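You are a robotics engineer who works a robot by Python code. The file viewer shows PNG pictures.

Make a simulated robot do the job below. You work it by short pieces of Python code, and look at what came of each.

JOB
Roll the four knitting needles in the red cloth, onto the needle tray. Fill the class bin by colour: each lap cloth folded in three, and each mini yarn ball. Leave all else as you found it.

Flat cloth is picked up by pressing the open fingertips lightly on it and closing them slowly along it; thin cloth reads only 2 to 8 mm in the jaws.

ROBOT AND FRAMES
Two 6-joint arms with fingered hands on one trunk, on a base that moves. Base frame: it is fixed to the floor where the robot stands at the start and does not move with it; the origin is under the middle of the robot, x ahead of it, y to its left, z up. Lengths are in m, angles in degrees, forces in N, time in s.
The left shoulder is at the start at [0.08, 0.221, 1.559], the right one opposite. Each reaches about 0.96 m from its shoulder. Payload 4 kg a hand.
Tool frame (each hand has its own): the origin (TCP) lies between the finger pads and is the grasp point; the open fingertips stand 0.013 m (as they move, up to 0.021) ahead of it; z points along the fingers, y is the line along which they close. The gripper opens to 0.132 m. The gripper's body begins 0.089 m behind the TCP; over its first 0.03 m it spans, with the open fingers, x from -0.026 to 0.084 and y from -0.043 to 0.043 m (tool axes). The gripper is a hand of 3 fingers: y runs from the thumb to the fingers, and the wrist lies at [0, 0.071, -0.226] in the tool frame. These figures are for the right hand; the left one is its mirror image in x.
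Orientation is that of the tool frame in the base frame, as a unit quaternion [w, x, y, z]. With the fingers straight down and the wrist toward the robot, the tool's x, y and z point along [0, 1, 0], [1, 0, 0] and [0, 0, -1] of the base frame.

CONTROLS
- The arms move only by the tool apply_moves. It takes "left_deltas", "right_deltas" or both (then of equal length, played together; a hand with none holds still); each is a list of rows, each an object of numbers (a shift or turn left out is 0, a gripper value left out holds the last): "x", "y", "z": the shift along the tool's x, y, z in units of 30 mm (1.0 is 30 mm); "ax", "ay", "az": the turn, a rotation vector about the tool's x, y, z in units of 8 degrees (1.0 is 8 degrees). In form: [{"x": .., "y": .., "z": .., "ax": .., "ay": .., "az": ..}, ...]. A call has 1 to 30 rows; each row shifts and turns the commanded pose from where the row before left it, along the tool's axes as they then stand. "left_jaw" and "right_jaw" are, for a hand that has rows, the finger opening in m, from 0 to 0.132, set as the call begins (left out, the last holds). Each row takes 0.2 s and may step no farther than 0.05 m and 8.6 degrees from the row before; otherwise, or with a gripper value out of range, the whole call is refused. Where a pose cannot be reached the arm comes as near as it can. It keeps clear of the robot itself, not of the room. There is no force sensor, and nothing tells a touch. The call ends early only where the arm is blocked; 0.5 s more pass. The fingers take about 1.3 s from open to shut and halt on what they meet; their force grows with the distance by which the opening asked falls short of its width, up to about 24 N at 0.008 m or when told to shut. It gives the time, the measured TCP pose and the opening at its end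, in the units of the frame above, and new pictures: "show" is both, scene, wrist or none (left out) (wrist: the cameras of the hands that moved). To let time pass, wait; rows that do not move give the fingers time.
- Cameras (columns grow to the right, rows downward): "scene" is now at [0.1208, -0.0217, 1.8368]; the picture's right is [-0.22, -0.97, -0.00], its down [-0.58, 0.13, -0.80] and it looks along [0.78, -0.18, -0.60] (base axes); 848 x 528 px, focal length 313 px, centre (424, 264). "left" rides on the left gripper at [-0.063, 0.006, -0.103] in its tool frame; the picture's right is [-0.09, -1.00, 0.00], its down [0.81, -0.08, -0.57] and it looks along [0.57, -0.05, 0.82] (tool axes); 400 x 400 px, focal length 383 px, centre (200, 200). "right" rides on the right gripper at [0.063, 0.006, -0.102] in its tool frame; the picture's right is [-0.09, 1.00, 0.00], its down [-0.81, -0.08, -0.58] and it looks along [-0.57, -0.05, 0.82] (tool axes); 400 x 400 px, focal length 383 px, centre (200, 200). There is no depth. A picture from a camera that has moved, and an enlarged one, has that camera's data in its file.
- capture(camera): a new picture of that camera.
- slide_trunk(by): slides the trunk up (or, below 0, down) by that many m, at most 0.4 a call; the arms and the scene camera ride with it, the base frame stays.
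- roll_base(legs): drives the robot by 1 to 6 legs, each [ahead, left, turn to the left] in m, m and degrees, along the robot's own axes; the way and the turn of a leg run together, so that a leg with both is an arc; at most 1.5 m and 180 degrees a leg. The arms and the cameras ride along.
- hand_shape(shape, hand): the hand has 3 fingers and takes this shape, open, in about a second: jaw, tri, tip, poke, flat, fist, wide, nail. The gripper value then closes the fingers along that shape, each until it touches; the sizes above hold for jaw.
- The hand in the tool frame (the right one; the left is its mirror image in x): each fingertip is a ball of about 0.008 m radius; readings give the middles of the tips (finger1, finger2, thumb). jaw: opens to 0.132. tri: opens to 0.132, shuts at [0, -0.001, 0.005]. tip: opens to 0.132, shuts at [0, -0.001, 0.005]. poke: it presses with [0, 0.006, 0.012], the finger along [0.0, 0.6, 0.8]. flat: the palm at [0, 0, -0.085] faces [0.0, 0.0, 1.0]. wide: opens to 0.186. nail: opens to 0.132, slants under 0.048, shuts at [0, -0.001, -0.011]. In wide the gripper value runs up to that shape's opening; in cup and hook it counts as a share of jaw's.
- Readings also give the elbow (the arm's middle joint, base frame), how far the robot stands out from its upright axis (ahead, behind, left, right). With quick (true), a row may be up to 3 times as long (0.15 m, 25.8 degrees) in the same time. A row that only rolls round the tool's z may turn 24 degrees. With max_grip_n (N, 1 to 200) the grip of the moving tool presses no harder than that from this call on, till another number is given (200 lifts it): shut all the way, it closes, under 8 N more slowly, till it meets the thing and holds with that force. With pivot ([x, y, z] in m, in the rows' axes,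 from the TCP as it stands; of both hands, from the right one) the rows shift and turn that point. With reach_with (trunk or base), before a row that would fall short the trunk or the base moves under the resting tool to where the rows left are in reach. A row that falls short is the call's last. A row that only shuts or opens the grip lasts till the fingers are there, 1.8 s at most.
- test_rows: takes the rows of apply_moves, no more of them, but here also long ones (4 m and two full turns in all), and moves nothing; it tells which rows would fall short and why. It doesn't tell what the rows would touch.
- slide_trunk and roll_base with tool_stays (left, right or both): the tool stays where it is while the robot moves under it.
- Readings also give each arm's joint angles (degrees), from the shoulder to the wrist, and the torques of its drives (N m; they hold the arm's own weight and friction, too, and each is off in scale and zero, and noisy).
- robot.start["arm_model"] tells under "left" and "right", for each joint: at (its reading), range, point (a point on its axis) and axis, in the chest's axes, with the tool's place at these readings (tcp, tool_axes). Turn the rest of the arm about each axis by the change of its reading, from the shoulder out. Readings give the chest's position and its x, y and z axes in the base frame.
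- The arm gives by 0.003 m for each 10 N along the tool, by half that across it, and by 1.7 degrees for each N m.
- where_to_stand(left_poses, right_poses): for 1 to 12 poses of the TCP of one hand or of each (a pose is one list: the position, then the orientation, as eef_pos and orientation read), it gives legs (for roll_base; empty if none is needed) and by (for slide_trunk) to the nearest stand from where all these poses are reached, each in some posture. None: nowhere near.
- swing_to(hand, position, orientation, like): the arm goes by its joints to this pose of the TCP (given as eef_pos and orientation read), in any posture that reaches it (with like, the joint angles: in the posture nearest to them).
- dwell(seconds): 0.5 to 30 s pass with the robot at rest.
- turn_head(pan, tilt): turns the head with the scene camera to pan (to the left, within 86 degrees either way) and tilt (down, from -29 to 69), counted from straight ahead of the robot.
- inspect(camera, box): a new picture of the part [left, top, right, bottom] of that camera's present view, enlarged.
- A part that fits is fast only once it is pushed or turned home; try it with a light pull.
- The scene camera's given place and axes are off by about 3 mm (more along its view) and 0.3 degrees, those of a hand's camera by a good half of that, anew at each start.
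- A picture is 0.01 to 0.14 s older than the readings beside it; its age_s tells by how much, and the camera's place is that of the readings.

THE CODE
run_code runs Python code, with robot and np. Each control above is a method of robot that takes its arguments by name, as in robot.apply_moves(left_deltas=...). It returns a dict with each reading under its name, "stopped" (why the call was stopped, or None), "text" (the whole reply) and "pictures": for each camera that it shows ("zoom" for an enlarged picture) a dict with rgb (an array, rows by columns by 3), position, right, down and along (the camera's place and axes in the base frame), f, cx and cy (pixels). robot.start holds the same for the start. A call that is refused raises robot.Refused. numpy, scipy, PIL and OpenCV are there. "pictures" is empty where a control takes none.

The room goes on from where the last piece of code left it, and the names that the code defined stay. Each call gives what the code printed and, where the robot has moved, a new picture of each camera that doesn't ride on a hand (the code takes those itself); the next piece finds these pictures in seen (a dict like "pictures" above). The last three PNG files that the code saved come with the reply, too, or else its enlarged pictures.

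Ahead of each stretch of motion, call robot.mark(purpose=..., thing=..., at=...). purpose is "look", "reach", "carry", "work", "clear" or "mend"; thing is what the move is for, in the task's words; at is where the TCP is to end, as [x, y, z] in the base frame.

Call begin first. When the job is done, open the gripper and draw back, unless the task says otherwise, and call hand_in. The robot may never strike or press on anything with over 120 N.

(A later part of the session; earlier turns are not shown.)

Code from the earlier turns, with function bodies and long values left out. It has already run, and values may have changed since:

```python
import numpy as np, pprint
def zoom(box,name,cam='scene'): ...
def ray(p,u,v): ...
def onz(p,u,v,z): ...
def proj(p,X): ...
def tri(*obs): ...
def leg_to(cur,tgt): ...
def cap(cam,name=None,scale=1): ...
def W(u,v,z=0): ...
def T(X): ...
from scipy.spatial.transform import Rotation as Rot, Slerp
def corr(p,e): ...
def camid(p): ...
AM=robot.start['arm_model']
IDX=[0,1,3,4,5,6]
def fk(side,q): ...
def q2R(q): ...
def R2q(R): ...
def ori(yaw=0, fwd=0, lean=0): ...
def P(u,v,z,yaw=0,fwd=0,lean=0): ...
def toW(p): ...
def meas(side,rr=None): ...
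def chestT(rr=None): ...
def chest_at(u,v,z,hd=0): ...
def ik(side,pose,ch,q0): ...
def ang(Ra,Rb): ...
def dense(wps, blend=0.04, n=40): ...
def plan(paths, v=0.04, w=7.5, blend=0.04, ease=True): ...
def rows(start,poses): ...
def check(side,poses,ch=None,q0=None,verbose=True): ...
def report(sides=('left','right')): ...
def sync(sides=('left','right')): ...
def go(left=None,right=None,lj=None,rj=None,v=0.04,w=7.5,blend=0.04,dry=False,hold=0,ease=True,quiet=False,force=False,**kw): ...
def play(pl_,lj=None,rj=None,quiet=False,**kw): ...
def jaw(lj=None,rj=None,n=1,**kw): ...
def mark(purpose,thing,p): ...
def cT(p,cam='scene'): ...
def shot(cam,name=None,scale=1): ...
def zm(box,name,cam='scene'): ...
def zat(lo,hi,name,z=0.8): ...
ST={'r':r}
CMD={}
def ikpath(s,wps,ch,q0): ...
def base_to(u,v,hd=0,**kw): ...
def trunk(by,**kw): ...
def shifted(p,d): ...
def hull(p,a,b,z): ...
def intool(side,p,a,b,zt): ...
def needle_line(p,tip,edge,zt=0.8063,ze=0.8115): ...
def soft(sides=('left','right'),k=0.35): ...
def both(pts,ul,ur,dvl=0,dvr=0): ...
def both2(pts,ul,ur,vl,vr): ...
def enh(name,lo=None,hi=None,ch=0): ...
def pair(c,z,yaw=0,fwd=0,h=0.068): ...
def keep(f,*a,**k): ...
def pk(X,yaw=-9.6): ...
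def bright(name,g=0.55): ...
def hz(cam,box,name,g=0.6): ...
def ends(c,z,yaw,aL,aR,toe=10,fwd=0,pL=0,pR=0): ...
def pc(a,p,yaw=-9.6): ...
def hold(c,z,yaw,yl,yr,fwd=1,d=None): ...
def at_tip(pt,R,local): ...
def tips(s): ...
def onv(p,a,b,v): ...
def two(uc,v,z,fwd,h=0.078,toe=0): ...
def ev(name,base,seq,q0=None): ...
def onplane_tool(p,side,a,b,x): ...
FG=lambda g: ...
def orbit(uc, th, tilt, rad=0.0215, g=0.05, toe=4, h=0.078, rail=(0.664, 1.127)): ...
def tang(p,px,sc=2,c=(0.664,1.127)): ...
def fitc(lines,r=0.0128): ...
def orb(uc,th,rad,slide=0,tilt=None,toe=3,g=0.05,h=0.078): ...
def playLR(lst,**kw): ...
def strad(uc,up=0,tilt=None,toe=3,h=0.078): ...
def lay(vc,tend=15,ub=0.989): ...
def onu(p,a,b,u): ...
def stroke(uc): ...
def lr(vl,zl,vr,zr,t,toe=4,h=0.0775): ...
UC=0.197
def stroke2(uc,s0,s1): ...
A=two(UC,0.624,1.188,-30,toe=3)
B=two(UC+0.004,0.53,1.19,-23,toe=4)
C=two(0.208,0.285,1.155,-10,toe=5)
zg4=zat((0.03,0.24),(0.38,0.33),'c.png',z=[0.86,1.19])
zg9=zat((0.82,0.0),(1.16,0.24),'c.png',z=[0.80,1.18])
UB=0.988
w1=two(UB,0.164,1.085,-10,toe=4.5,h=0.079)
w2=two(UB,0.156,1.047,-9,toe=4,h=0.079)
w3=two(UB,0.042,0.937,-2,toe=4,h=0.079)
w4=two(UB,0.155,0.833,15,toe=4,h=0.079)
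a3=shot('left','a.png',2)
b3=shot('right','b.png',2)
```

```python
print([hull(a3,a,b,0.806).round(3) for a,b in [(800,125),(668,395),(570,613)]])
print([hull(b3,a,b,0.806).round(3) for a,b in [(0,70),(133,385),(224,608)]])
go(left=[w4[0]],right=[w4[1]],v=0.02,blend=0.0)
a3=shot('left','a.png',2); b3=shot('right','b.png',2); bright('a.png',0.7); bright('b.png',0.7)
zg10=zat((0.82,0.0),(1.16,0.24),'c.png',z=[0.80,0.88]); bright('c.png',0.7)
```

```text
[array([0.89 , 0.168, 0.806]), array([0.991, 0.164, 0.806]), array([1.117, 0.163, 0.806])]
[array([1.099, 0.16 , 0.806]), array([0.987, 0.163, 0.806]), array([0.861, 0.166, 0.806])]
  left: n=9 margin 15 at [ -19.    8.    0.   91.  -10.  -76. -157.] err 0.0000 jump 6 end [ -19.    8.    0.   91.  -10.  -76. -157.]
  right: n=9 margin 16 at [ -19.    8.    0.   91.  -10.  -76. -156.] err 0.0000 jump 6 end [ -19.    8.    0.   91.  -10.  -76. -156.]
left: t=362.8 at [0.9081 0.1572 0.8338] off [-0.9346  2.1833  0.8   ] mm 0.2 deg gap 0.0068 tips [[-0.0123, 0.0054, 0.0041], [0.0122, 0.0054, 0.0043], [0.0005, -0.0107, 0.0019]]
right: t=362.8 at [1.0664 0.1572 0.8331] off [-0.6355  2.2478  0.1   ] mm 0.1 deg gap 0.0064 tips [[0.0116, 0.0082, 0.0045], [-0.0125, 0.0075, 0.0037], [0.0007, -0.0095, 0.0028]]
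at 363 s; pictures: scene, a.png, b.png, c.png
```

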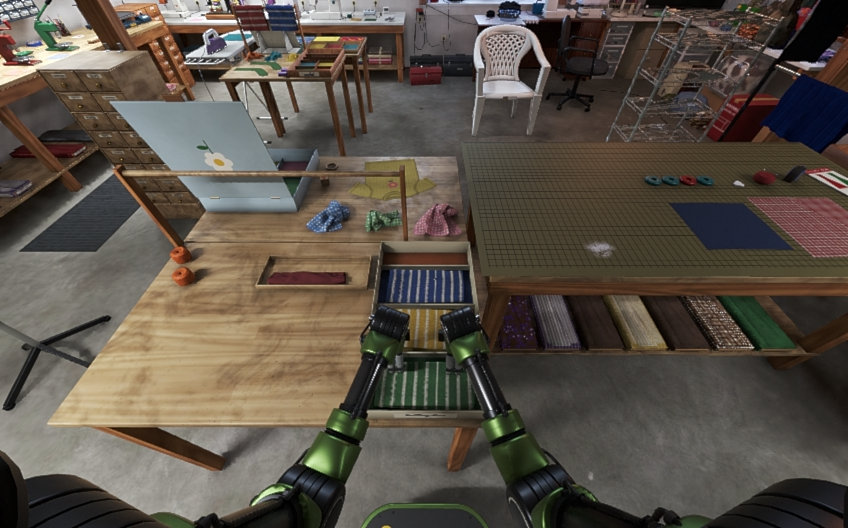

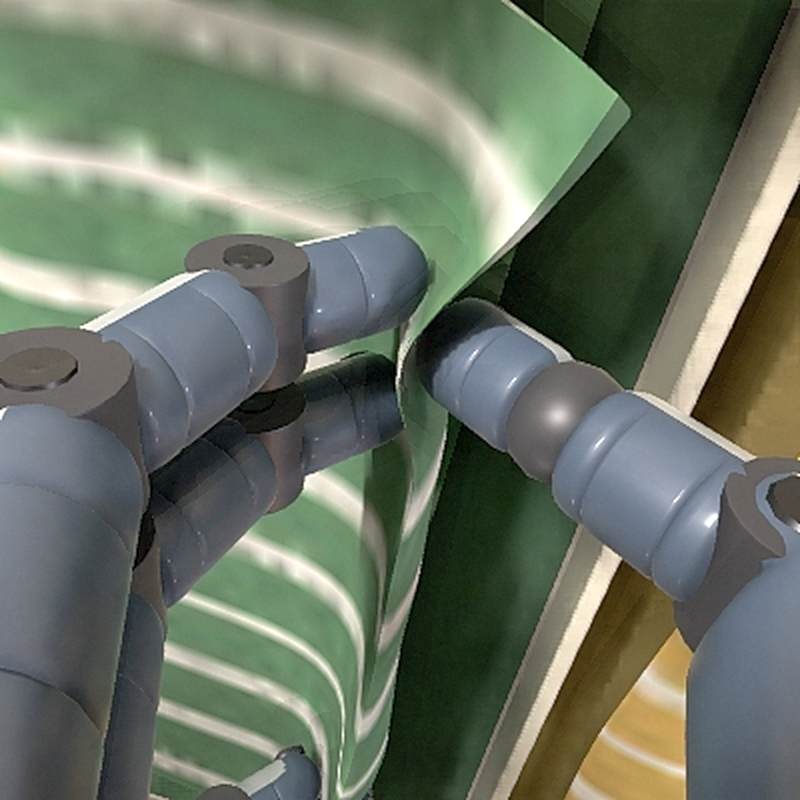

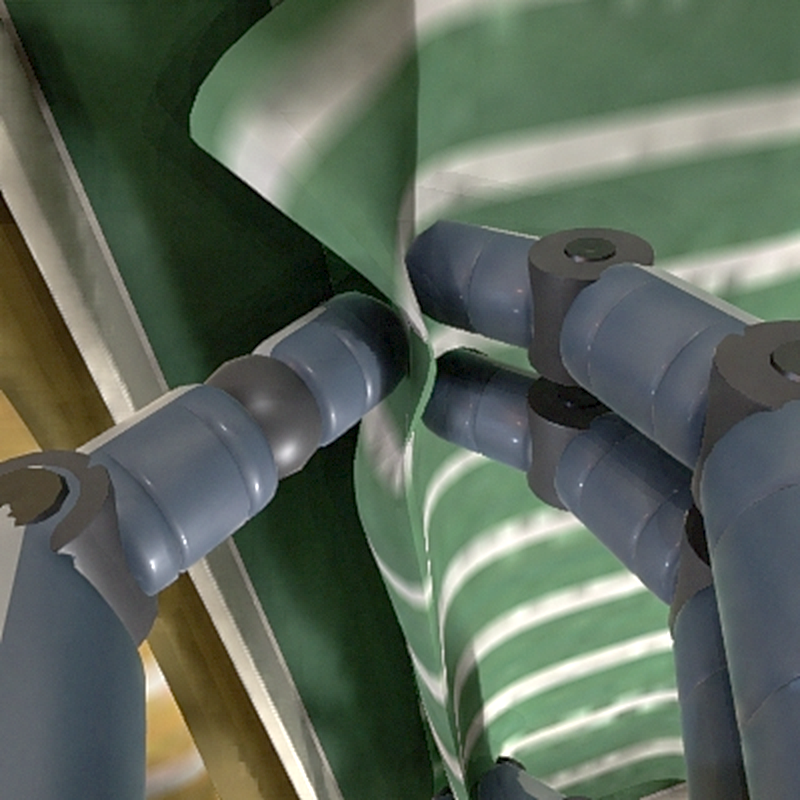

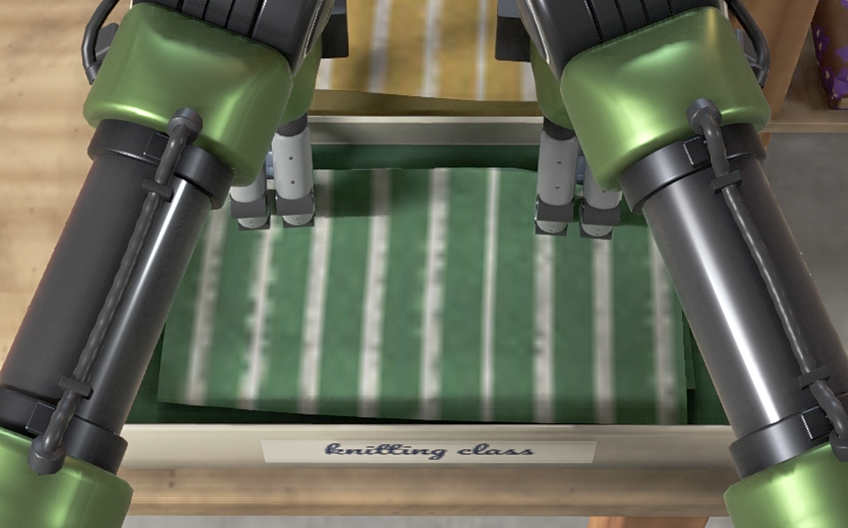

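```python
mark('clear','green lap cloth',two(UB,0.175,0.885,10,toe=4)[0])
playLR([two(UB,v_,z_,t_,toe=4,h=0.079) for v_,z_,t_ in [(0.158,0.833,15),(0.162,0.836,15),(0.168,0.845,15),(0.173,0.862,13),(0.177,0.885,10)]],lj=0.02,rj=0.02)
a3=shot('left','a.png',2); b3=shot('right','b.png',2); bright('a.png',0.7); bright('b.png',0.7)
zg11=zat((0.82,0.0),(1.16,0.24),'c.png',z=[0.80,0.88]); bright('c.png',0.7)
```

```text
left: t=364.4 at [0.9083 0.179  0.8861] off [-0.741   2.0498  1.1   ] mm 0.4 deg gap 0.0193 tips [[-0.0115, 0.0179, 0.0047], [0.0119, 0.0184, 0.005], [0.0002, -0.0189, 0.0036]]
right: t=364.4 at [1.0655 0.1788 0.8848] off [-1.4992  1.7509 -0.2   ] mm 0.3 deg gap 0.0182 tips [[0.0115, 0.0184, 0.0044], [-0.0114, 0.0176, 0.0047], [-0.0007, -0.0188, 0.0054]]
at 364 s; pictures: scene, a.png, b.png, c.png
```

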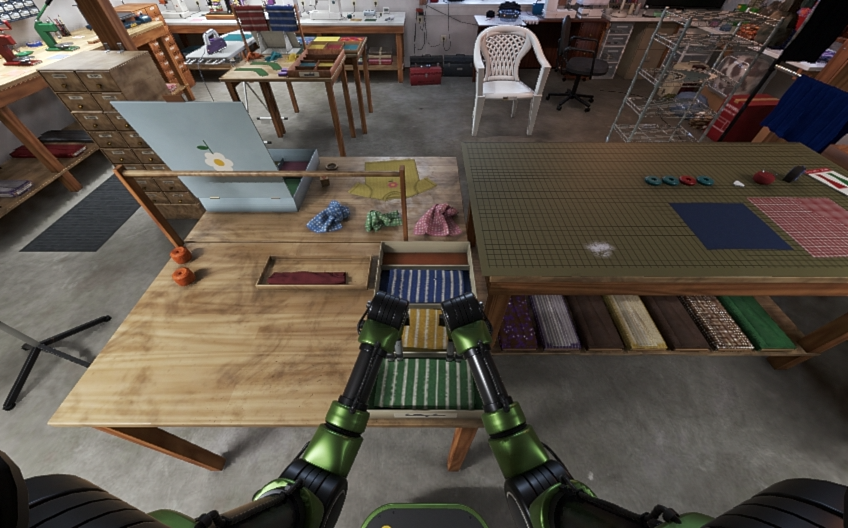

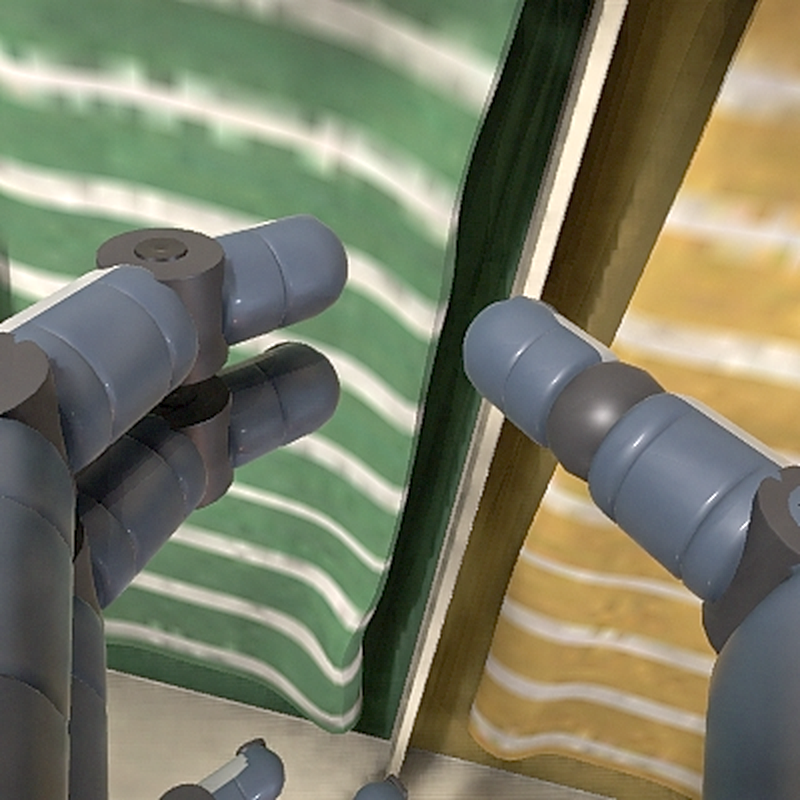

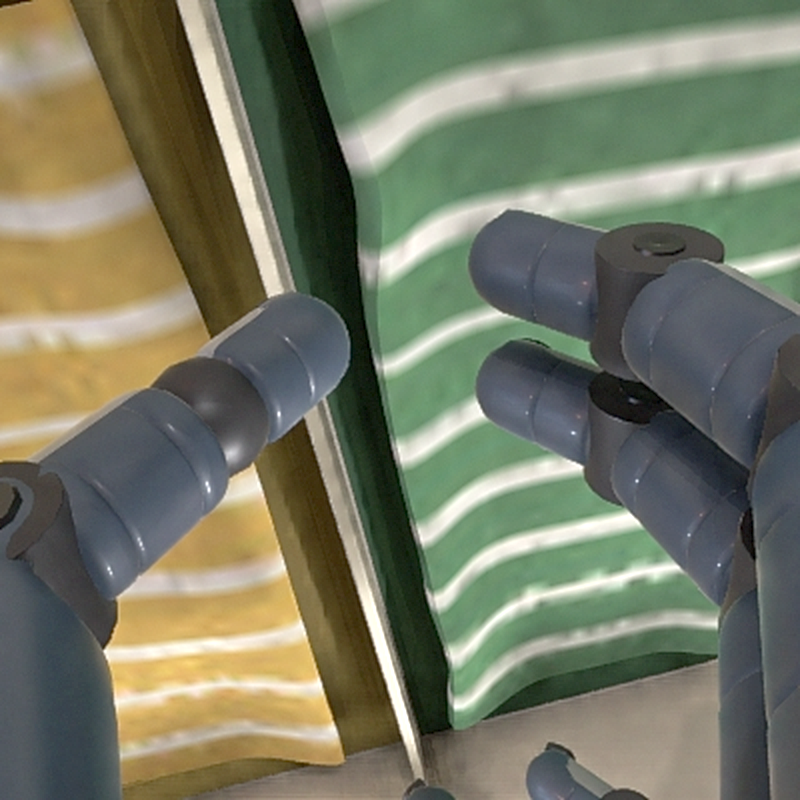

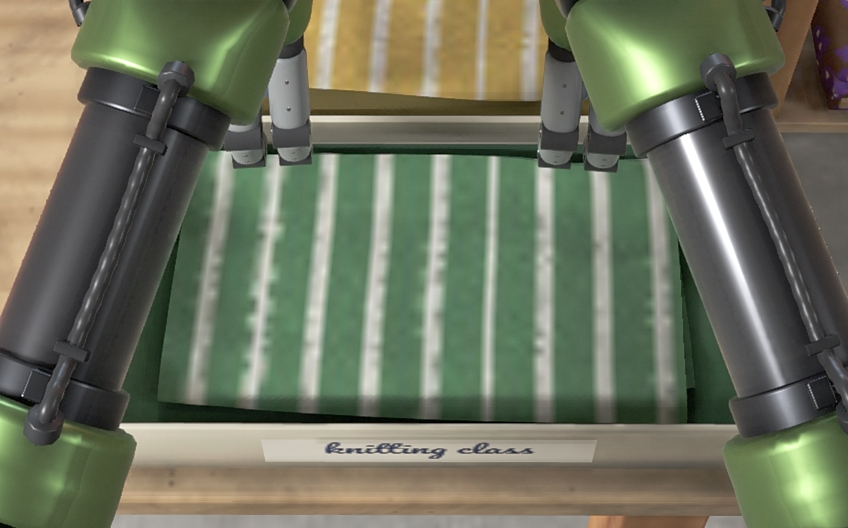

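```python
print('green outline',[onz(zg11,a,b,z).round(3) for a,b,z in [(159,401,0.815),(430,420,0.815),(687,422,0.815),(650,159,0.822),(430,154,0.822),(205,151,0.822)]],'flap corner',onz(zg11,694,388,0.81))
def PB(side,u,v,z,lean,toe=0):
    R=Rot.from_euler('x',lean,degrees=True).as_matrix()@ori((-90-toe) if side=='left' else (90+toe),0,0)
    return (np.array([u,v,z])-R@np.array([0,0,0.005]),R)
for tz in (1.42,1.34,1.28):
  for ln in (20,27,35):
    out=[]
    for side,base,pt in (('right',(0.24,-0.24),(0.127,0.483,0.823)),('left',(0.24,-0.24),(0.067,0.589,0.823)),('left',(0.985,-0.24),(0.945,0.59,0.826)),('right',(0.985,-0.24),(1.04,0.59,0.826))):
        q0=np.array([-15,20,0,70,-15,-45,-75.])
        q,e,m=ik(side,PB(side,*pt,ln),chest_at(*base,tz),q0); out.append((round(e,3),round(m),int(q[3]),int(q[5]),int(q[6])))
    print(tz,ln,out)
```

```text
green outline [array([0.856, 0.053, 0.815]), array([0.991, 0.045, 0.815]), array([1.119, 0.045, 0.815]), array([1.111, 0.179, 0.822]), array([0.991, 0.181, 0.822]), array([0.867, 0.182, 0.822])] flap corner [1.1247 0.0627 0.81  ]
1.42 20 [(0.073, 16, 17, -84, -38), (0.064, 7, 8, -62, -53), (0.093, 7, 8, -70, -47), (0.088, 7, 8, -69, -47)]
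1.42 27 [(0.059, 18, 19, -81, -32), (0.048, 8, 10, -58, -45), (0.077, 8, 9, -66, -40), (0.072, 8, 9, -65, -40)]
1.42 35 [(0.046, 22, 24, -79, -25), (0.033, 10, 11, -54, -34), (0.063, 9, 10, -62, -30), (0.058, 9, 10, -61, -31)]
1.34 20 [(0.032, 23, 28, -91, -44), (0.028, 15, 16, -70, -58), (0.06, 12, 13, -76, -51), (0.055, 12, 14, -76, -52)]
1.34 27 [(0.019, -6, -4, -76, -26), (0.011, 8, 9, -63, -48), (0.043, 12, 14, -73, -44), (0.037, 13, 14, -72, -45)]
1.34 35 [(0.011, 15, 17, -81, -26), (0.0, 31, 33, -65, -49), (0.025, 15, 17, -69, -37), (0.019, 16, 17, -68, -37)]
1.28 20 [(0.014, -1, 0, -85, -38), (0.001, 12, 13, -72, -60), (0.035, 21, 23, -84, -57), (0.029, 22, 24, -83, -58)]
1.28 27 [(0.0, 21, 22, -90, -39), (0.0, 37, 38, -76, -63), (0.016, 20, 22, -79, -50), (0.01, 22, 23, -78, -51)]
1.28 35 [(0.0, 24, 37, -91, -37), (0.0, 41, 49, -73, -59), (0.0, 20, 22, -74, -42), (0.0, 28, 30, -75, -46)]
at 364 s; pictures: none, as the robot has not moved
```

```python
LN=28
def PB(side,u,v,z,lean=None,rot=0):
    R=Rot.from_euler('z',rot,degrees=True).as_matrix()@Rot.from_euler('x',LN if lean is None else lean,degrees=True).as_matrix()@ori(-90 if side=='left' else 90,0,0)
    return (np.array([u,v,z])-R@np.array([0,0,0.005]),R)
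def chain(side,seq,q0):
    q=np.array(q0,float); out=[]
    for base,p in seq:
        q,e,m=ik(side,p,chest_at(*base),q); out.append((round(e,3),round(m),q.round().astype(int).tolist()))
    for o in out: print('  ',side,o)
for tz in (1.21,):
    b0=(0.9915,-0.343,1.42); b1=(0.9915,-0.343,tz); b2=(0.26,-0.245,tz); b3=(0.985,-0.24,tz)
    chain('left',[(b0,PB('left',0.81,0.33,0.96)),(b1,PB('left',0.81,0.33,0.96)),(b2,PB('left',0.067,0.56,0.90)),(b2,PB('left',0.067,0.589,0.823)),(b2,PB('left',0.02,0.53,0.95)),(b3,PB('left',0.745,0.535,0.95)),(b3,PB('left',0.93,0.585,0.90)),(b3,PB('left',0.93,0.588,0.827)),(b3,PB('left',0.80,0.50,0.97))],ST['r']['left_joint angles'])
    chain('right',[(b0,PB('right',1.12,0.30,0.96,rot=70)),(b1,PB('right',1.12,0.30,0.96,rot=70)),(b2,PB('right',0.16,0.47,0.90,rot=70)),(b2,PB('right',0.127,0.483,0.823,rot=70)),(b2,PB('right',0.42,0.50,0.95)),(b3,PB('right',1.145,0.505,0.95)),(b3,PB('right',1.045,0.585,0.90)),(b3,PB('right',1.045,0.588,0.827)),(b3,PB('right',1.15,0.50,0.97))],ST['r']['right_joint angles'])
print(ST['r']['left_elbow'],ST['r']['trunk travel left (down, up)'])
```

```text
left (0.0, 23, [-13, 20, 0, 90, -45, -92, -76])
   left (0.0, 2, [-13, 35, 0, 105, -50, -113, -98])
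   left (0.0, 21, [-9, 47, 0, 69, -44, -94, -83])
   left (0.0, 32, [-9, 50, 0, 52, -44, -83, -73])
   left (0.0, 15, [-5, 46, 0, 82, -43, -100, -93])
   left (0.0, 15, [-5, 46, 0, 82, -43, -100, -93])
   left (0.0, 21, [-21, 59, 0, 47, -47, -94, -68])
   left (0.0, 29, [-20, 58, 0, 36, -47, -86, -59])
   left (0.0, 8, [-11, 44, 0, 89, -47, -107, -94])
   right (0.0, 24, [-2, 14, 0, 98, 6, -66, -148])
   right (0.0, 18, [-2, 31, 0, 113, 6, -97, -145])
   right (0.0, 39, [-24, 41, 0, 81, -11, -76, -127])
   right (0.0, 50, [-27, 41, 0, 68, -14, -64, -122])
   right (0.0, 9, [-13, 43, 0, 87, -47, -106, -90])
   right (0.0, 9, [-13, 43, 0, 87, -47, -106, -90])
   right (0.0, 21, [-20, 58, 0, 48, -47, -94, -69])
   right (0.0, 29, [-20, 57, 0, 38, -47, -86, -60])
   right (0.0, 7, [-13, 44, 0, 89, -48, -108, -93])
[1.7811, -1.0446, 1.056] [-0.672, 0.168]
at 364 s; pictures: none, as the robot has not moved
```

```python
def elbow(side,q,ch):
    m=AM[side]; R=np.eye(3); t=np.zeros(3)
    for i in IDX:
        a=np.array(m['axis'][i]); a=a/np.linalg.norm(a); p=np.array(m['point'][i])
        if i==3: return ch[0]+ch[1]@(R@p+t)
        Ri=Rot.from_rotvec(a*np.radians(q[i]-m['at'][i])).as_matrix(); t=R@(p-Ri@p)+t; R=R@Ri
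def chain(side,seq,q0):
    q=np.array(q0,float)
    for base,p in seq:
        ch=chest_at(*base); q,e,m=ik(side,p,ch,q); print('  ',side,round(e,3),round(m),q.round().astype(int).tolist(),'elbow',elbow(side,q,ch).round(2),'wrist',(p[0]+p[1]@np.array([0,0.071,-0.226])).round(2))
tz=1.33
b0=(0.9915,-0.343,1.42); b1=(0.9915,-0.343,tz); b2=(0.40,-0.14,tz); b3=(0.785,-0.14,tz)
chain('left',[(b0,PB('left',0.74,0.30,1.04)),(b1,PB('left',0.74,0.30,0.95)),(b2,PB('left',0.067,0.56,0.90)),(b2,PB('left',0.067,0.589,0.823)),(b2,PB('left',0.02,0.55,0.97)),(b2,PB('left',0.28,0.52,0.95)),(b3,PB('left',0.93,0.583,0.90,rot=-15)),(b3,PB('left',0.93,0.588,0.827,rot=-15)),(b3,PB('left',0.70,0.45,0.97))],ST['r']['left_joint angles'])
chain('right',[(b0,PB('right',1.02,0.25,1.04,rot=70)),(b1,PB('right',1.02,0.25,0.95,rot=70)),(b2,PB('right',0.16,0.47,0.90,rot=70)),(b2,PB('right',0.127,0.483,0.823,rot=70)),(b2,PB('right',0.62,0.54,0.95)),(b3,PB('right',1.045,0.585,0.90)),(b3,PB('right',1.045,0.588,0.827)),(b3,PB('right',1.17,0.48,0.99))],ST['r']['right_joint angles'])
print(T(ST['r']['left_elbow']),elbow('left',ST['r']['left_joint angles'],chestT()))
```

```text
left 0.0 17 [-5, 18, 0, 107, -43, -98, -92] elbow [ 0.78 -0.11  1.08] wrist [0.81 0.19 1.24]
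   left 0.0 17 [-5, 18, 0, 107, -43, -98, -92] elbow [ 0.78 -0.11  0.99] wrist [0.81 0.19 1.15]
   left 0.0 31 [4, 23, 0, 90, -38, -84, -90] elbow [0.16 0.12 1.  ] wrist [0.14 0.45 1.1 ]
   left 0.0 42 [4, 26, 0, 73, -40, -73, -81] elbow [0.16 0.14 1.01] wrist [0.14 0.48 1.03]
   left 0.0 25 [10, 27, 0, 97, -35, -90, -100] elbow [0.14 0.14 1.01] wrist [0.09 0.44 1.17]
   left 0.0 10 [-20, 25, 0, 97, -49, -105, -80] elbow [0.24 0.12 1.01] wrist [0.35 0.41 1.15]
   left 0.0 28 [-38, 51, 0, 41, -47, -87, -56] elbow [0.76 0.19 1.13] wrist [0.97 0.46 1.1 ]
   left 0.012 4 [-38, 63, 0, 6, -50, -71, -39] elbow [0.78 0.22 1.19] wrist [0.97 0.46 1.03]
   left 0.0 -87 [-27, 110, 0, -85, -70, -52, 6] elbow [0.72 0.24 1.5 ] wrist [0.77 0.34 1.17]
   right 0.0 34 [-15, 14, 0, 113, -5, -80, -135] elbow [ 1.18 -0.14  1.07] wrist [1.1  0.15 1.24]
   right 0.0 34 [-15, 14, 0, 113, -5, -80, -135] elbow [ 1.18 -0.14  0.98] wrist [1.1  0.15 1.15]
   right 0.0 48 [-42, 33, 0, 75, -25, -67, -107] elbow [0.46 0.12 1.04] wrist [0.24 0.37 1.1 ]
   right 0.0 51 [-43, 38, 0, 53, -31, -53, -96] elbow [0.44 0.13 1.06] wrist [0.2  0.38 1.03]
   right 0.0 17 [-8, 24, 0, 98, -44, -98, -88] elbow [0.59 0.13 1.  ] wrist [0.55 0.43 1.15]
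   right 0.0 28 [-3, 27, 0, 84, -41, -87, -83] elbow [0.99 0.14 1.01] wrist [0.97 0.48 1.1 ]
   right 0.0 37 [-3, 26, 0, 74, -42, -78, -76] elbow [0.99 0.14 1.01] wrist [0.97 0.48 1.03]
   right 0.0 20 [12, 20, 0, 112, -34, -95, -107] elbow [1.04 0.1  0.99] wrist [1.1  0.37 1.19]
[ 0.803  -0.1753  1.056 ] [ 0.7994 -0.1747  1.0542]
at 364 s; pictures: none, as the robot has not moved
```

```python
LN=32; tz=1.32
b2=(0.40,-0.135,tz); b3=(0.795,-0.132,tz); b2h=(0.40,-0.135,1.42)
chain('left',[(b2h,PB('left',0.05,0.545,1.02,rot=-22)),(b2,PB('left',0.05,0.545,0.92,rot=-22)),(b2,PB('left',0.067,0.589,0.823,rot=-22)),(b2,PB('left',0.36,0.53,0.93,rot=-22)),(b3,PB('left',0.925,0.578,0.89,rot=-22)),(b3,PB('left',0.93,0.588,0.827,rot=-22)),(b3,PB('left',0.80,0.48,0.95,rot=-22))],ST['r']['left_joint angles'])
chain('right',[(b2h,PB('right',0.24,0.445,1.02,rot=70)),(b2,PB('right',0.24,0.445,0.92,rot=70)),(b2,PB('right',0.127,0.483,0.823,rot=70)),(b2,PB('right',0.65,0.55,0.93)),(b3,PB('right',1.045,0.588,0.827)),(b3,PB('right',1.16,0.48,0.97))],ST['r']['right_joint angles'])
soft()
du=0.9915-0.40; dv=-0.343+0.135
Lc=PB('left',0.05+du,0.545+dv,1.02,rot=-22); Rc=PB('right',0.24+du,0.445+dv,1.02,rot=70)
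def mixp(a,b,t,dz=0): return (a[0]*(1-t)+b[0]*t+np.array([0,0,dz]),Slerp([0,1],Rot.from_matrix([a[1],b[1]]))(t).as_matrix())
Lm=mixp(CMD['left'],Lc,0.2,0.05); Rm=mixp(CMD['right'],Rc,0.2,0.05)
go(left=[Lm,Lc],right=[Rm,Rc],v=0.045,blend=0.05,dry=True)
```

```text
left 0.0 41 [13, 19, 0, 101, -18, -74, -116] elbow [0.14 0.1  1.08] wrist [0.07 0.4  1.22]
   left 0.0 41 [13, 19, 0, 101, -18, -74, -116] elbow [0.14 0.1  0.98] wrist [0.07 0.4  1.12]
   left 0.0 57 [10, 21, 0, 81, -23, -58, -106] elbow [0.15 0.11 0.98] wrist [0.09 0.45 1.02]
   left 0.0 25 [-24, 22, 0, 98, -41, -90, -87] elbow [0.25 0.1  0.99] wrist [0.38 0.39 1.13]
   left 0.0 31 [-37, 40, 0, 60, -47, -84, -65] elbow [0.74 0.17 1.06] wrist [0.94 0.44 1.09]
   left 0.0 40 [-37, 44, 0, 44, -49, -75, -55] elbow [0.74 0.18 1.08] wrist [0.95 0.45 1.02]
   left 0.0 17 [-32, 20, 0, 105, -45, -98, -86] elbow [0.66 0.09 0.98] wrist [0.82 0.34 1.15]
   right 0.0 42 [-36, 21, 0, 98, -19, -73, -114] elbow [0.52 0.08 1.08] wrist [0.33 0.34 1.22]
   right 0.0 42 [-36, 21, 0, 98, -19, -73, -114] elbow [0.52 0.08 0.98] wrist [0.33 0.34 1.12]
   right 0.0 57 [-43, 35, 0, 59, -29, -53, -96] elbow [0.45 0.12 1.03] wrist [0.22 0.37 1.02]
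   right 0.0 23 [-5, 21, 0, 99, -42, -92, -86] elbow [0.61 0.12 0.98] wrist [0.58 0.43 1.13]
   right 0.0 37 [-4, 22, 0, 80, -43, -78, -74] elbow [1.   0.12 0.99] wrist [0.97 0.47 1.02]
   right 0.0 23 [10, 15, 0, 116, -34, -92, -102] elbow [1.04 0.08 0.97] wrist [1.09 0.36 1.17]
  left: n=12 margin 15 at [ -17.    9.    0.  101.  -11.  -81. -157.] err 0.0000 jump 5 end [  13.   19.    0.  101.  -18.  -74. -116.]
  right: n=12 margin 16 at [ -20.   10.    0.  100.  -12.  -81. -156.] err 0.0002 jump 5 end [ -36.   21.    0.   98.  -19.  -73. -114.]
at 364 s; pictures: none, as the robot has not moved
```

```python
mark('reach','mini yarn ball',(np.array([0.127,0.483,0.826]),))
go(left=[Lm,Lc],right=[Rm,Rc],v=0.045,blend=0.05,lj=0.085,rj=0.085,max_grip_n=200)
zbin=zat((0.80,0.0),(1.18,0.66),'c.png',z=[0.80,0.87]); bright('c.png',0.7)
base_to(0.40,-0.137,0)
report()
a3=shot('left','a.png',2); b3=shot('right','b.png',2); bright('a.png',0.7); bright('b.png',0.7)
```

```text
left: n=12 margin 15 at [ -17.    9.    0.  101.  -11.  -81. -157.] err 0.0000 jump 5 end [  13.   19.    0.  101.  -18.  -74. -116.]
  right: n=12 margin 16 at [ -20.   10.    0.  100.  -12.  -81. -156.] err 0.0002 jump 5 end [ -36.   21.    0.   98.  -19.  -73. -114.]
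left: t=368.2 at [0.6407 0.3342 1.0245] off [ 0.2205 -0.348   0.2598] mm 0.3 deg gap 0.0854 tips [[-0.0123, 0.0499, 0.0057], [0.0118, 0.0501, 0.0056], [0.0003, -0.0514, 0.0039]]
right: t=368.2 at [0.834  0.2369 1.0255] off [-0.0344  0.7912  1.2598] mm 0.1 deg gap 0.0852 tips [[0.0116, 0.0498, 0.0061], [-0.0117, 0.0497, 0.006], [-0.0001, -0.0517, 0.0042]]
base None [ 0.4017 -0.1362  0.    ] 0.30000000000001137 [0.712, 0.29, 0.431, 0.321]
left: t=372.0 at [0.05   0.5343 1.0238] off [0. 0. 0.] mm 0.0 deg gap 0.0854 tips [[-0.0123, 0.0499, 0.0057], [0.0118, 0.0501, 0.0056], [0.0003, -0.0514, 0.0039]]
right: t=372.0 at [0.2425 0.4386 1.0251] off [0. 0. 0.] mm 0.0 deg gap 0.0852 tips [[0.0116, 0.0498, 0.0061], [-0.0117, 0.0497, 0.006], [-0.0001, -0.0517, 0.0042]]
at 372 s; pictures: scene, c.png, a.png, b.png
```

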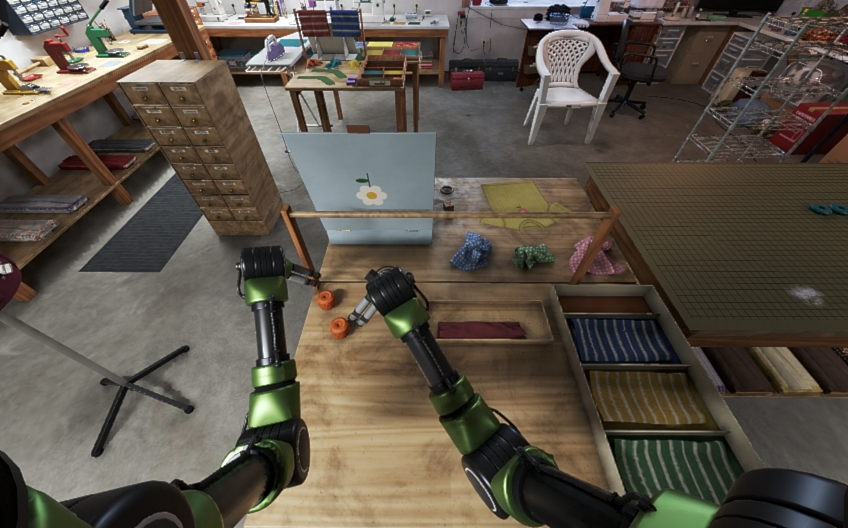

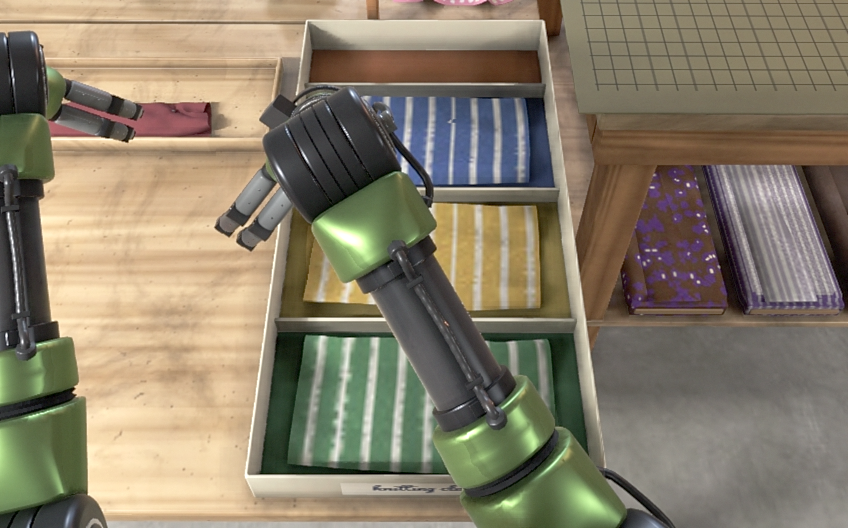

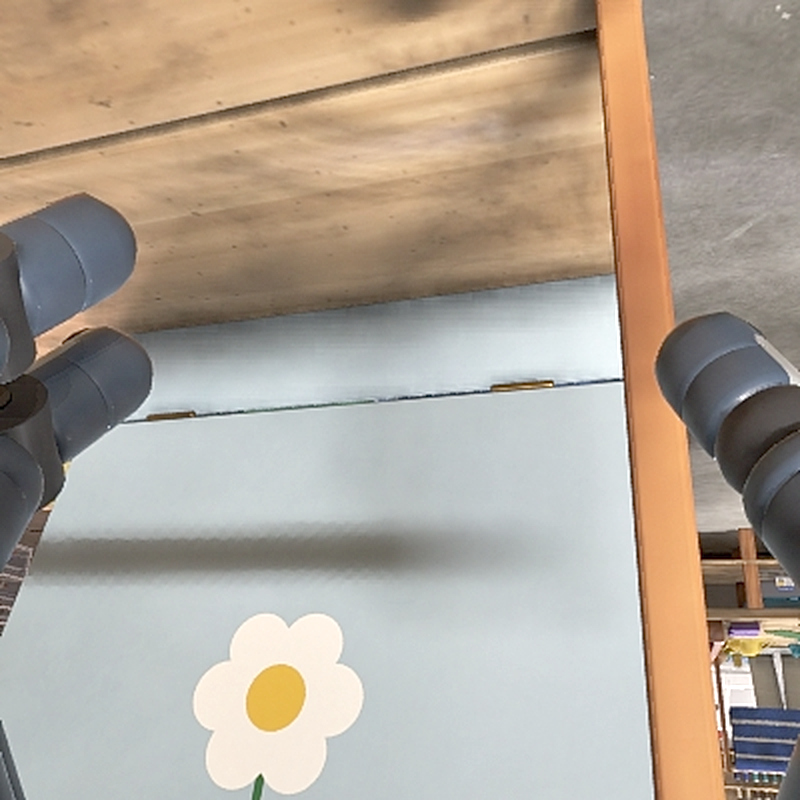

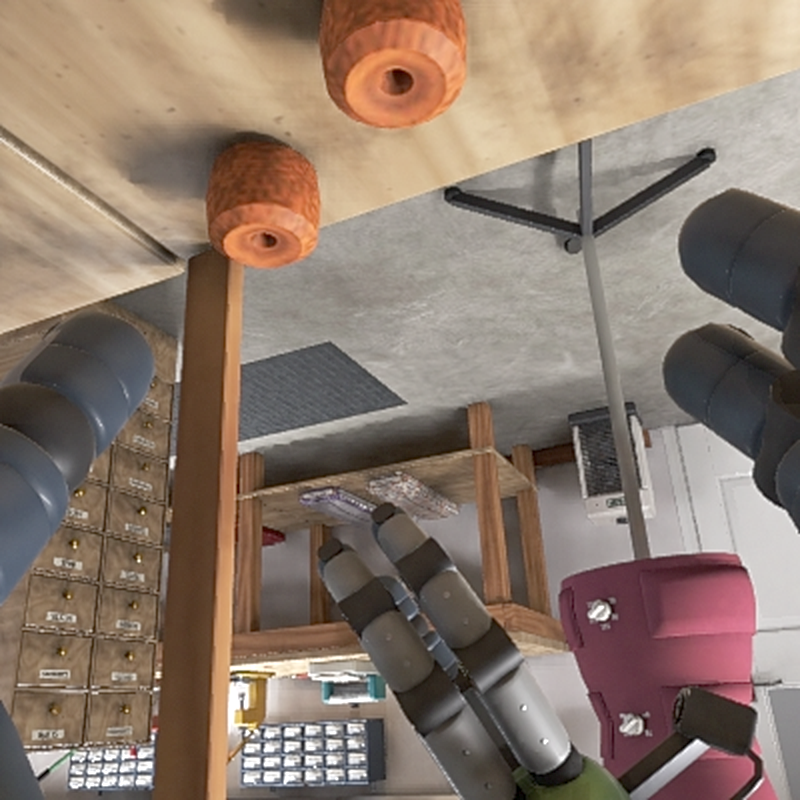

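```python
zba=zat((0.0,0.43),(0.20,0.68),'c.png',z=[0.80,0.86]); bright('c.png',0.7)
```

```text
at 372 s; pictures: c.png
```

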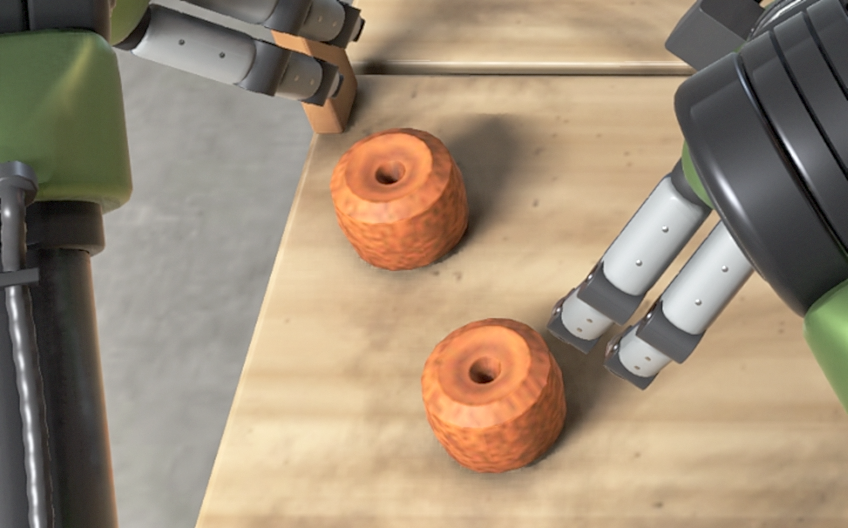

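```python
print('A',tri((zba,484,370),(b3,397/2,80/2)),'B',tri((zba,389,173),(b3,264/2,239/2)))
print('A top rim centre',tri((zba,484,364),(b3,394/2,86/2)),'B',tri((zba,389,168),(b3,263/2,243/2)))
for nm,px,c in (('A',[(421,385),(566,400)],(0.129,0.483,0.826)),('B',[(331,190),(469,205)],(0.066,0.589,0.826))):
    d=np.linalg.norm(np.array(c)-zba['position']); a=[onz(zba,*p,0.826) for p in px]
    print(nm,a,np.linalg.norm(a[0]-a[1]))
for nm,px in (('A',[(320,45),(467,35)]),('B',[(206,205),(320,195)])):
    a=[hull(b3,*p,0.826) for p in px]; print(nm,a,np.linalg.norm(a[0]-a[1]),(a[0]+a[1])/2)
```

```text
A (array([0.1308, 0.4809, 0.847 ]), [0.0007, 0.0007]) B (array([0.0653, 0.5863, 0.8457]), [0.0011, 0.0011])
A top rim centre (array([0.1311, 0.4822, 0.8498]), [0.0007, 0.0007]) B (array([0.0658, 0.5868, 0.8485]), [0.0013, 0.0013])
A [array([0.0974, 0.4865, 0.826 ]), array([0.1628, 0.4796, 0.826 ])] 0.06581233525509862
B [array([0.032 , 0.5918, 0.826 ]), array([0.0993, 0.5838, 0.826 ])] 0.06773987713609385
A [array([0.1428, 0.5077, 0.826 ]), array([0.1204, 0.4532, 0.826 ])] 0.058903846445413924 [0.1316 0.4804 0.826 ]
B [array([0.0818, 0.6101, 0.826 ]), array([0.0611, 0.5546, 0.826 ])] 0.05931589861440315 [0.0715 0.5824 0.826 ]
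at 372 s; pictures: none, as the robot has not moved
```

```python
BA=(0.131,0.482,0.825); BB=(0.067,0.586,0.825)
mark('reach','mini yarn ball',(np.array(BA),))
trunk(-0.10)
GA=PB('right',*BA,rot=70); GB=PB('left',*BB,rot=-22)
def back(p,d,dz=0): return (p[0]-p[1][:,2]*d+np.array([0,0,dz]),p[1])
go(right=[back(GA,0.06),GA],v=[0.035,0.02],blend=0.025)
b3=shot('right','b.png',2); bright('b.png',0.7); a3=shot('left','a.png',2); bright('a.png',0.7)
zba=zat((0.0,0.40),(0.24,0.68),'c.png',z=[0.80,0.88]); bright('c.png',0.7)
```

```text
trunk None [ 0.3994 -0.134   1.3186]
  right: n=7 margin 43 at [ -37.   22.    0.   95.  -20.  -72. -112.] err 0.0000 jump 8 end [-42.  34.   0.  61. -29. -53. -97.]
right: t=375.7 at [0.1331 0.4801 0.8288] off [-0.4221 -0.9753 -0.4402] mm 0.3 deg gap 0.0852 tips [[0.0116, 0.0498, 0.0061], [-0.0117, 0.0497, 0.006], [-0.0001, -0.0517, 0.0042]]
at 376 s; pictures: scene, b.png, a.png, c.png
```

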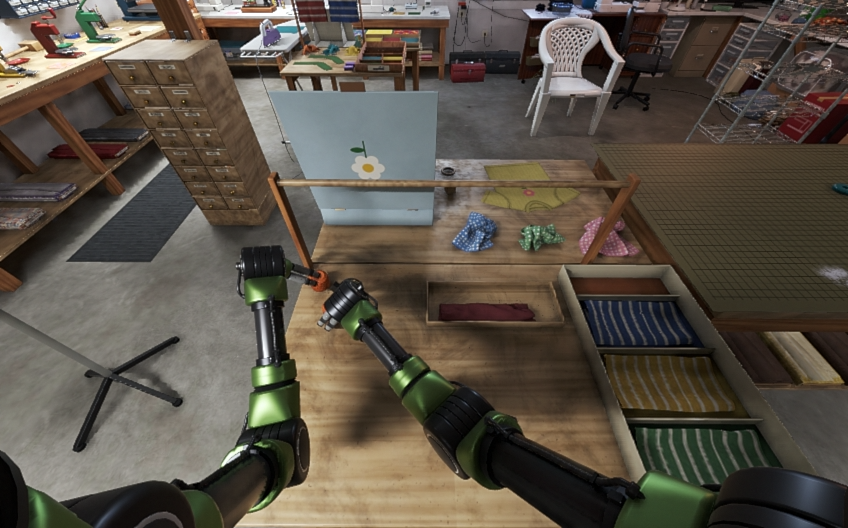

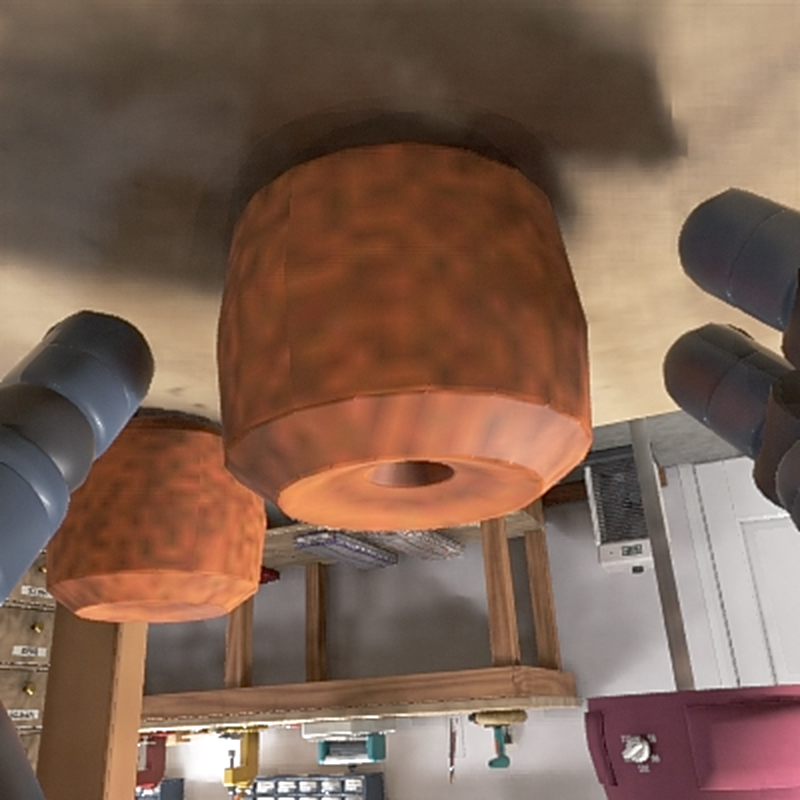

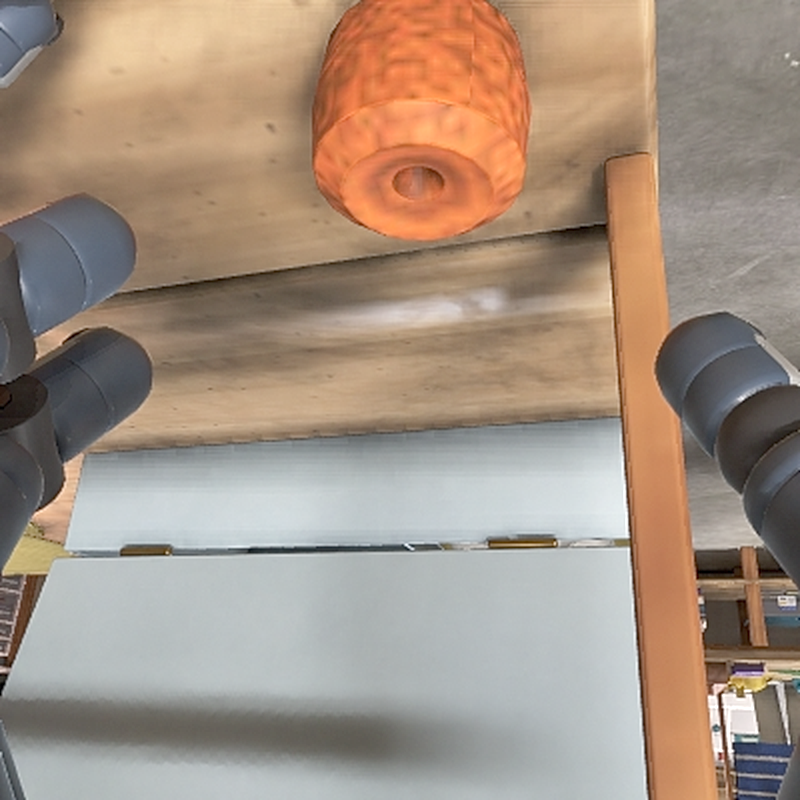

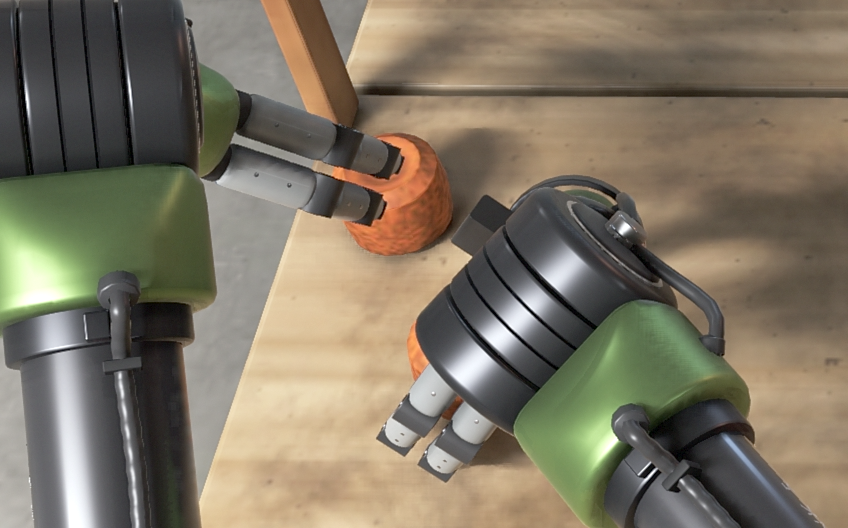

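```python
print('B by left cam',hull(a3,418,184,0.846))
jaw(rj=0,n=1,max_grip_n=9)
mark('reach','mini yarn ball',GB)
Rc=PB('right',0.65,0.558,0.925)
R1=(GA[0]+np.array([0.025,-0.005,0.05]),GA[1]); R2=mixp(R1,Rc,0.6,0.025)
go(left=[mixp(CMD['left'],back(GB,0.06),0.15),back(GB,0.055),GB],right=[R1,R2,Rc],v=[0.025,0.045,0.04],blend=0.03,dry=True)
b3=shot('right','b.png',2); bright('b.png',0.7)
```

```text
B by left cam [0.0638 0.5901 0.846 ]
right: t=378.0 at [0.1332 0.4801 0.8287] off [-0.323  -0.9885 -0.5402] mm 0.3 deg gap 0.0476 tips [[0.0118, 0.0315, 0.0047], [-0.0123, 0.0319, 0.0052], [0.0001, -0.0321, 0.0042]]
  left: n=15 margin 41 at [  13.   19.    0.  102.  -18.  -74. -116.] err 0.0002 jump 2 end [  10.   22.    0.   81.  -23.  -58. -106.]
  right: n=15 margin 25 at [ -4.  23.   0.  97. -42. -90. -85.] err 0.0000 jump 7 end [ -4.  23.   0.  97. -42. -90. -85.]
at 378 s; pictures: scene, b.png
```

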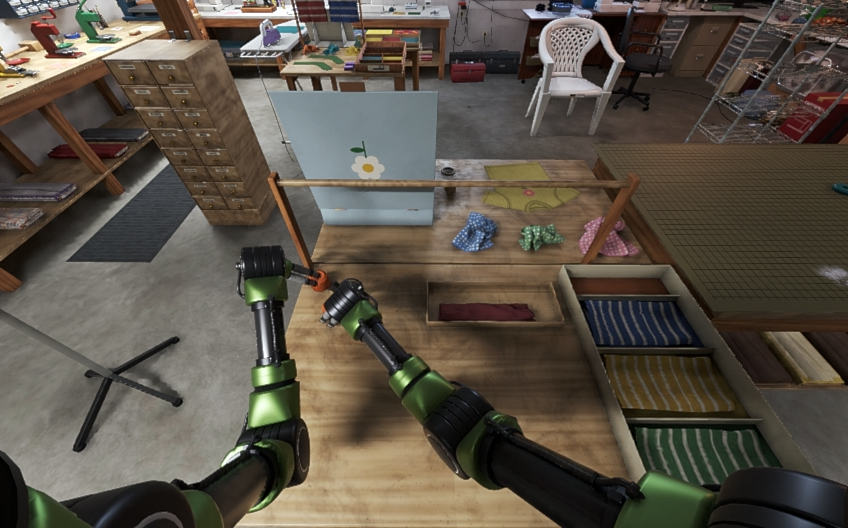

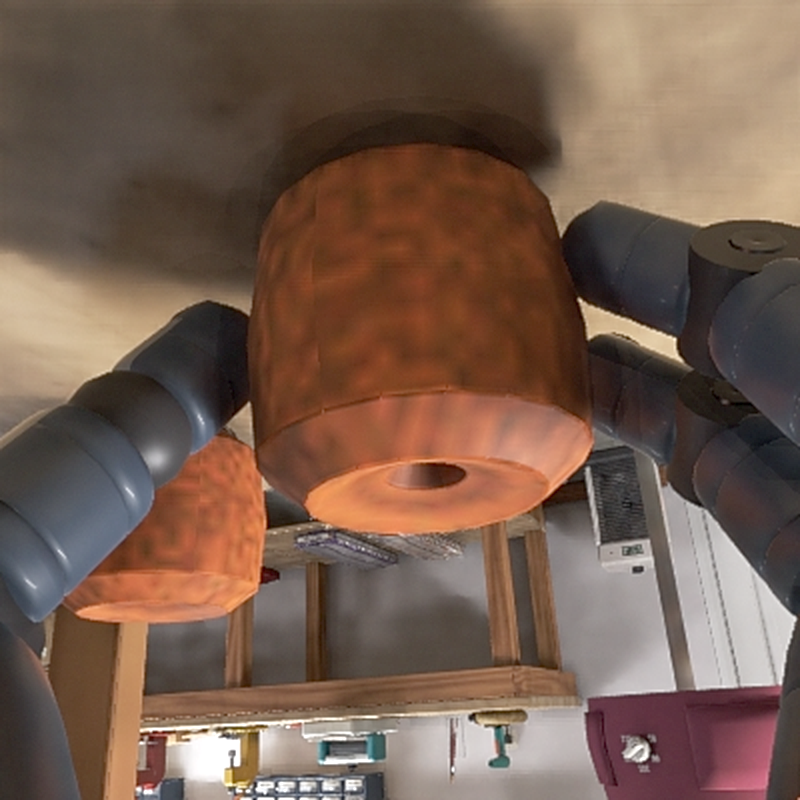

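```python
BB=(0.0655,0.588,0.825); GB=PB('left',*BB,rot=-22)
go(left=[mixp(CMD['left'],back(GB,0.06),0.15),back(GB,0.055),GB],right=[R1,R2,Rc],v=[0.025,0.045,0.04],blend=0.03)
b3=shot('right','b.png',2); bright('b.png',0.7); a3=shot('left','a.png',2); bright('a.png',0.7)
```

```text
left: n=15 margin 41 at [  13.   19.    0.  102.  -18.  -74. -116.] err 0.0002 jump 2 end [  10.   22.    0.   81.  -23.  -58. -106.]
  right: n=15 margin 25 at [ -4.  23.   0.  97. -42. -90. -85.] err 0.0000 jump 7 end [ -4.  23.   0.  97. -42. -90. -85.]
left: t=381.6 at [0.0659 0.5851 0.8263] off [ 1.3582 -0.4144 -2.9402] mm 0.0 deg gap 0.0854 tips [[-0.0123, 0.0499, 0.0057], [0.0118, 0.0501, 0.0056], [0.0003, -0.0514, 0.0039]]
right: t=381.6 at [0.6508 0.5526 0.9279] off [ 0.7994 -2.7686 -1.3402] mm 0.4 deg gap 0.0406 tips [[0.0117, 0.0275, 0.0048], [-0.0115, 0.0283, 0.0055], [-0.0006, -0.0276, 0.004]]
at 382 s; pictures: scene, b.png, a.png
```

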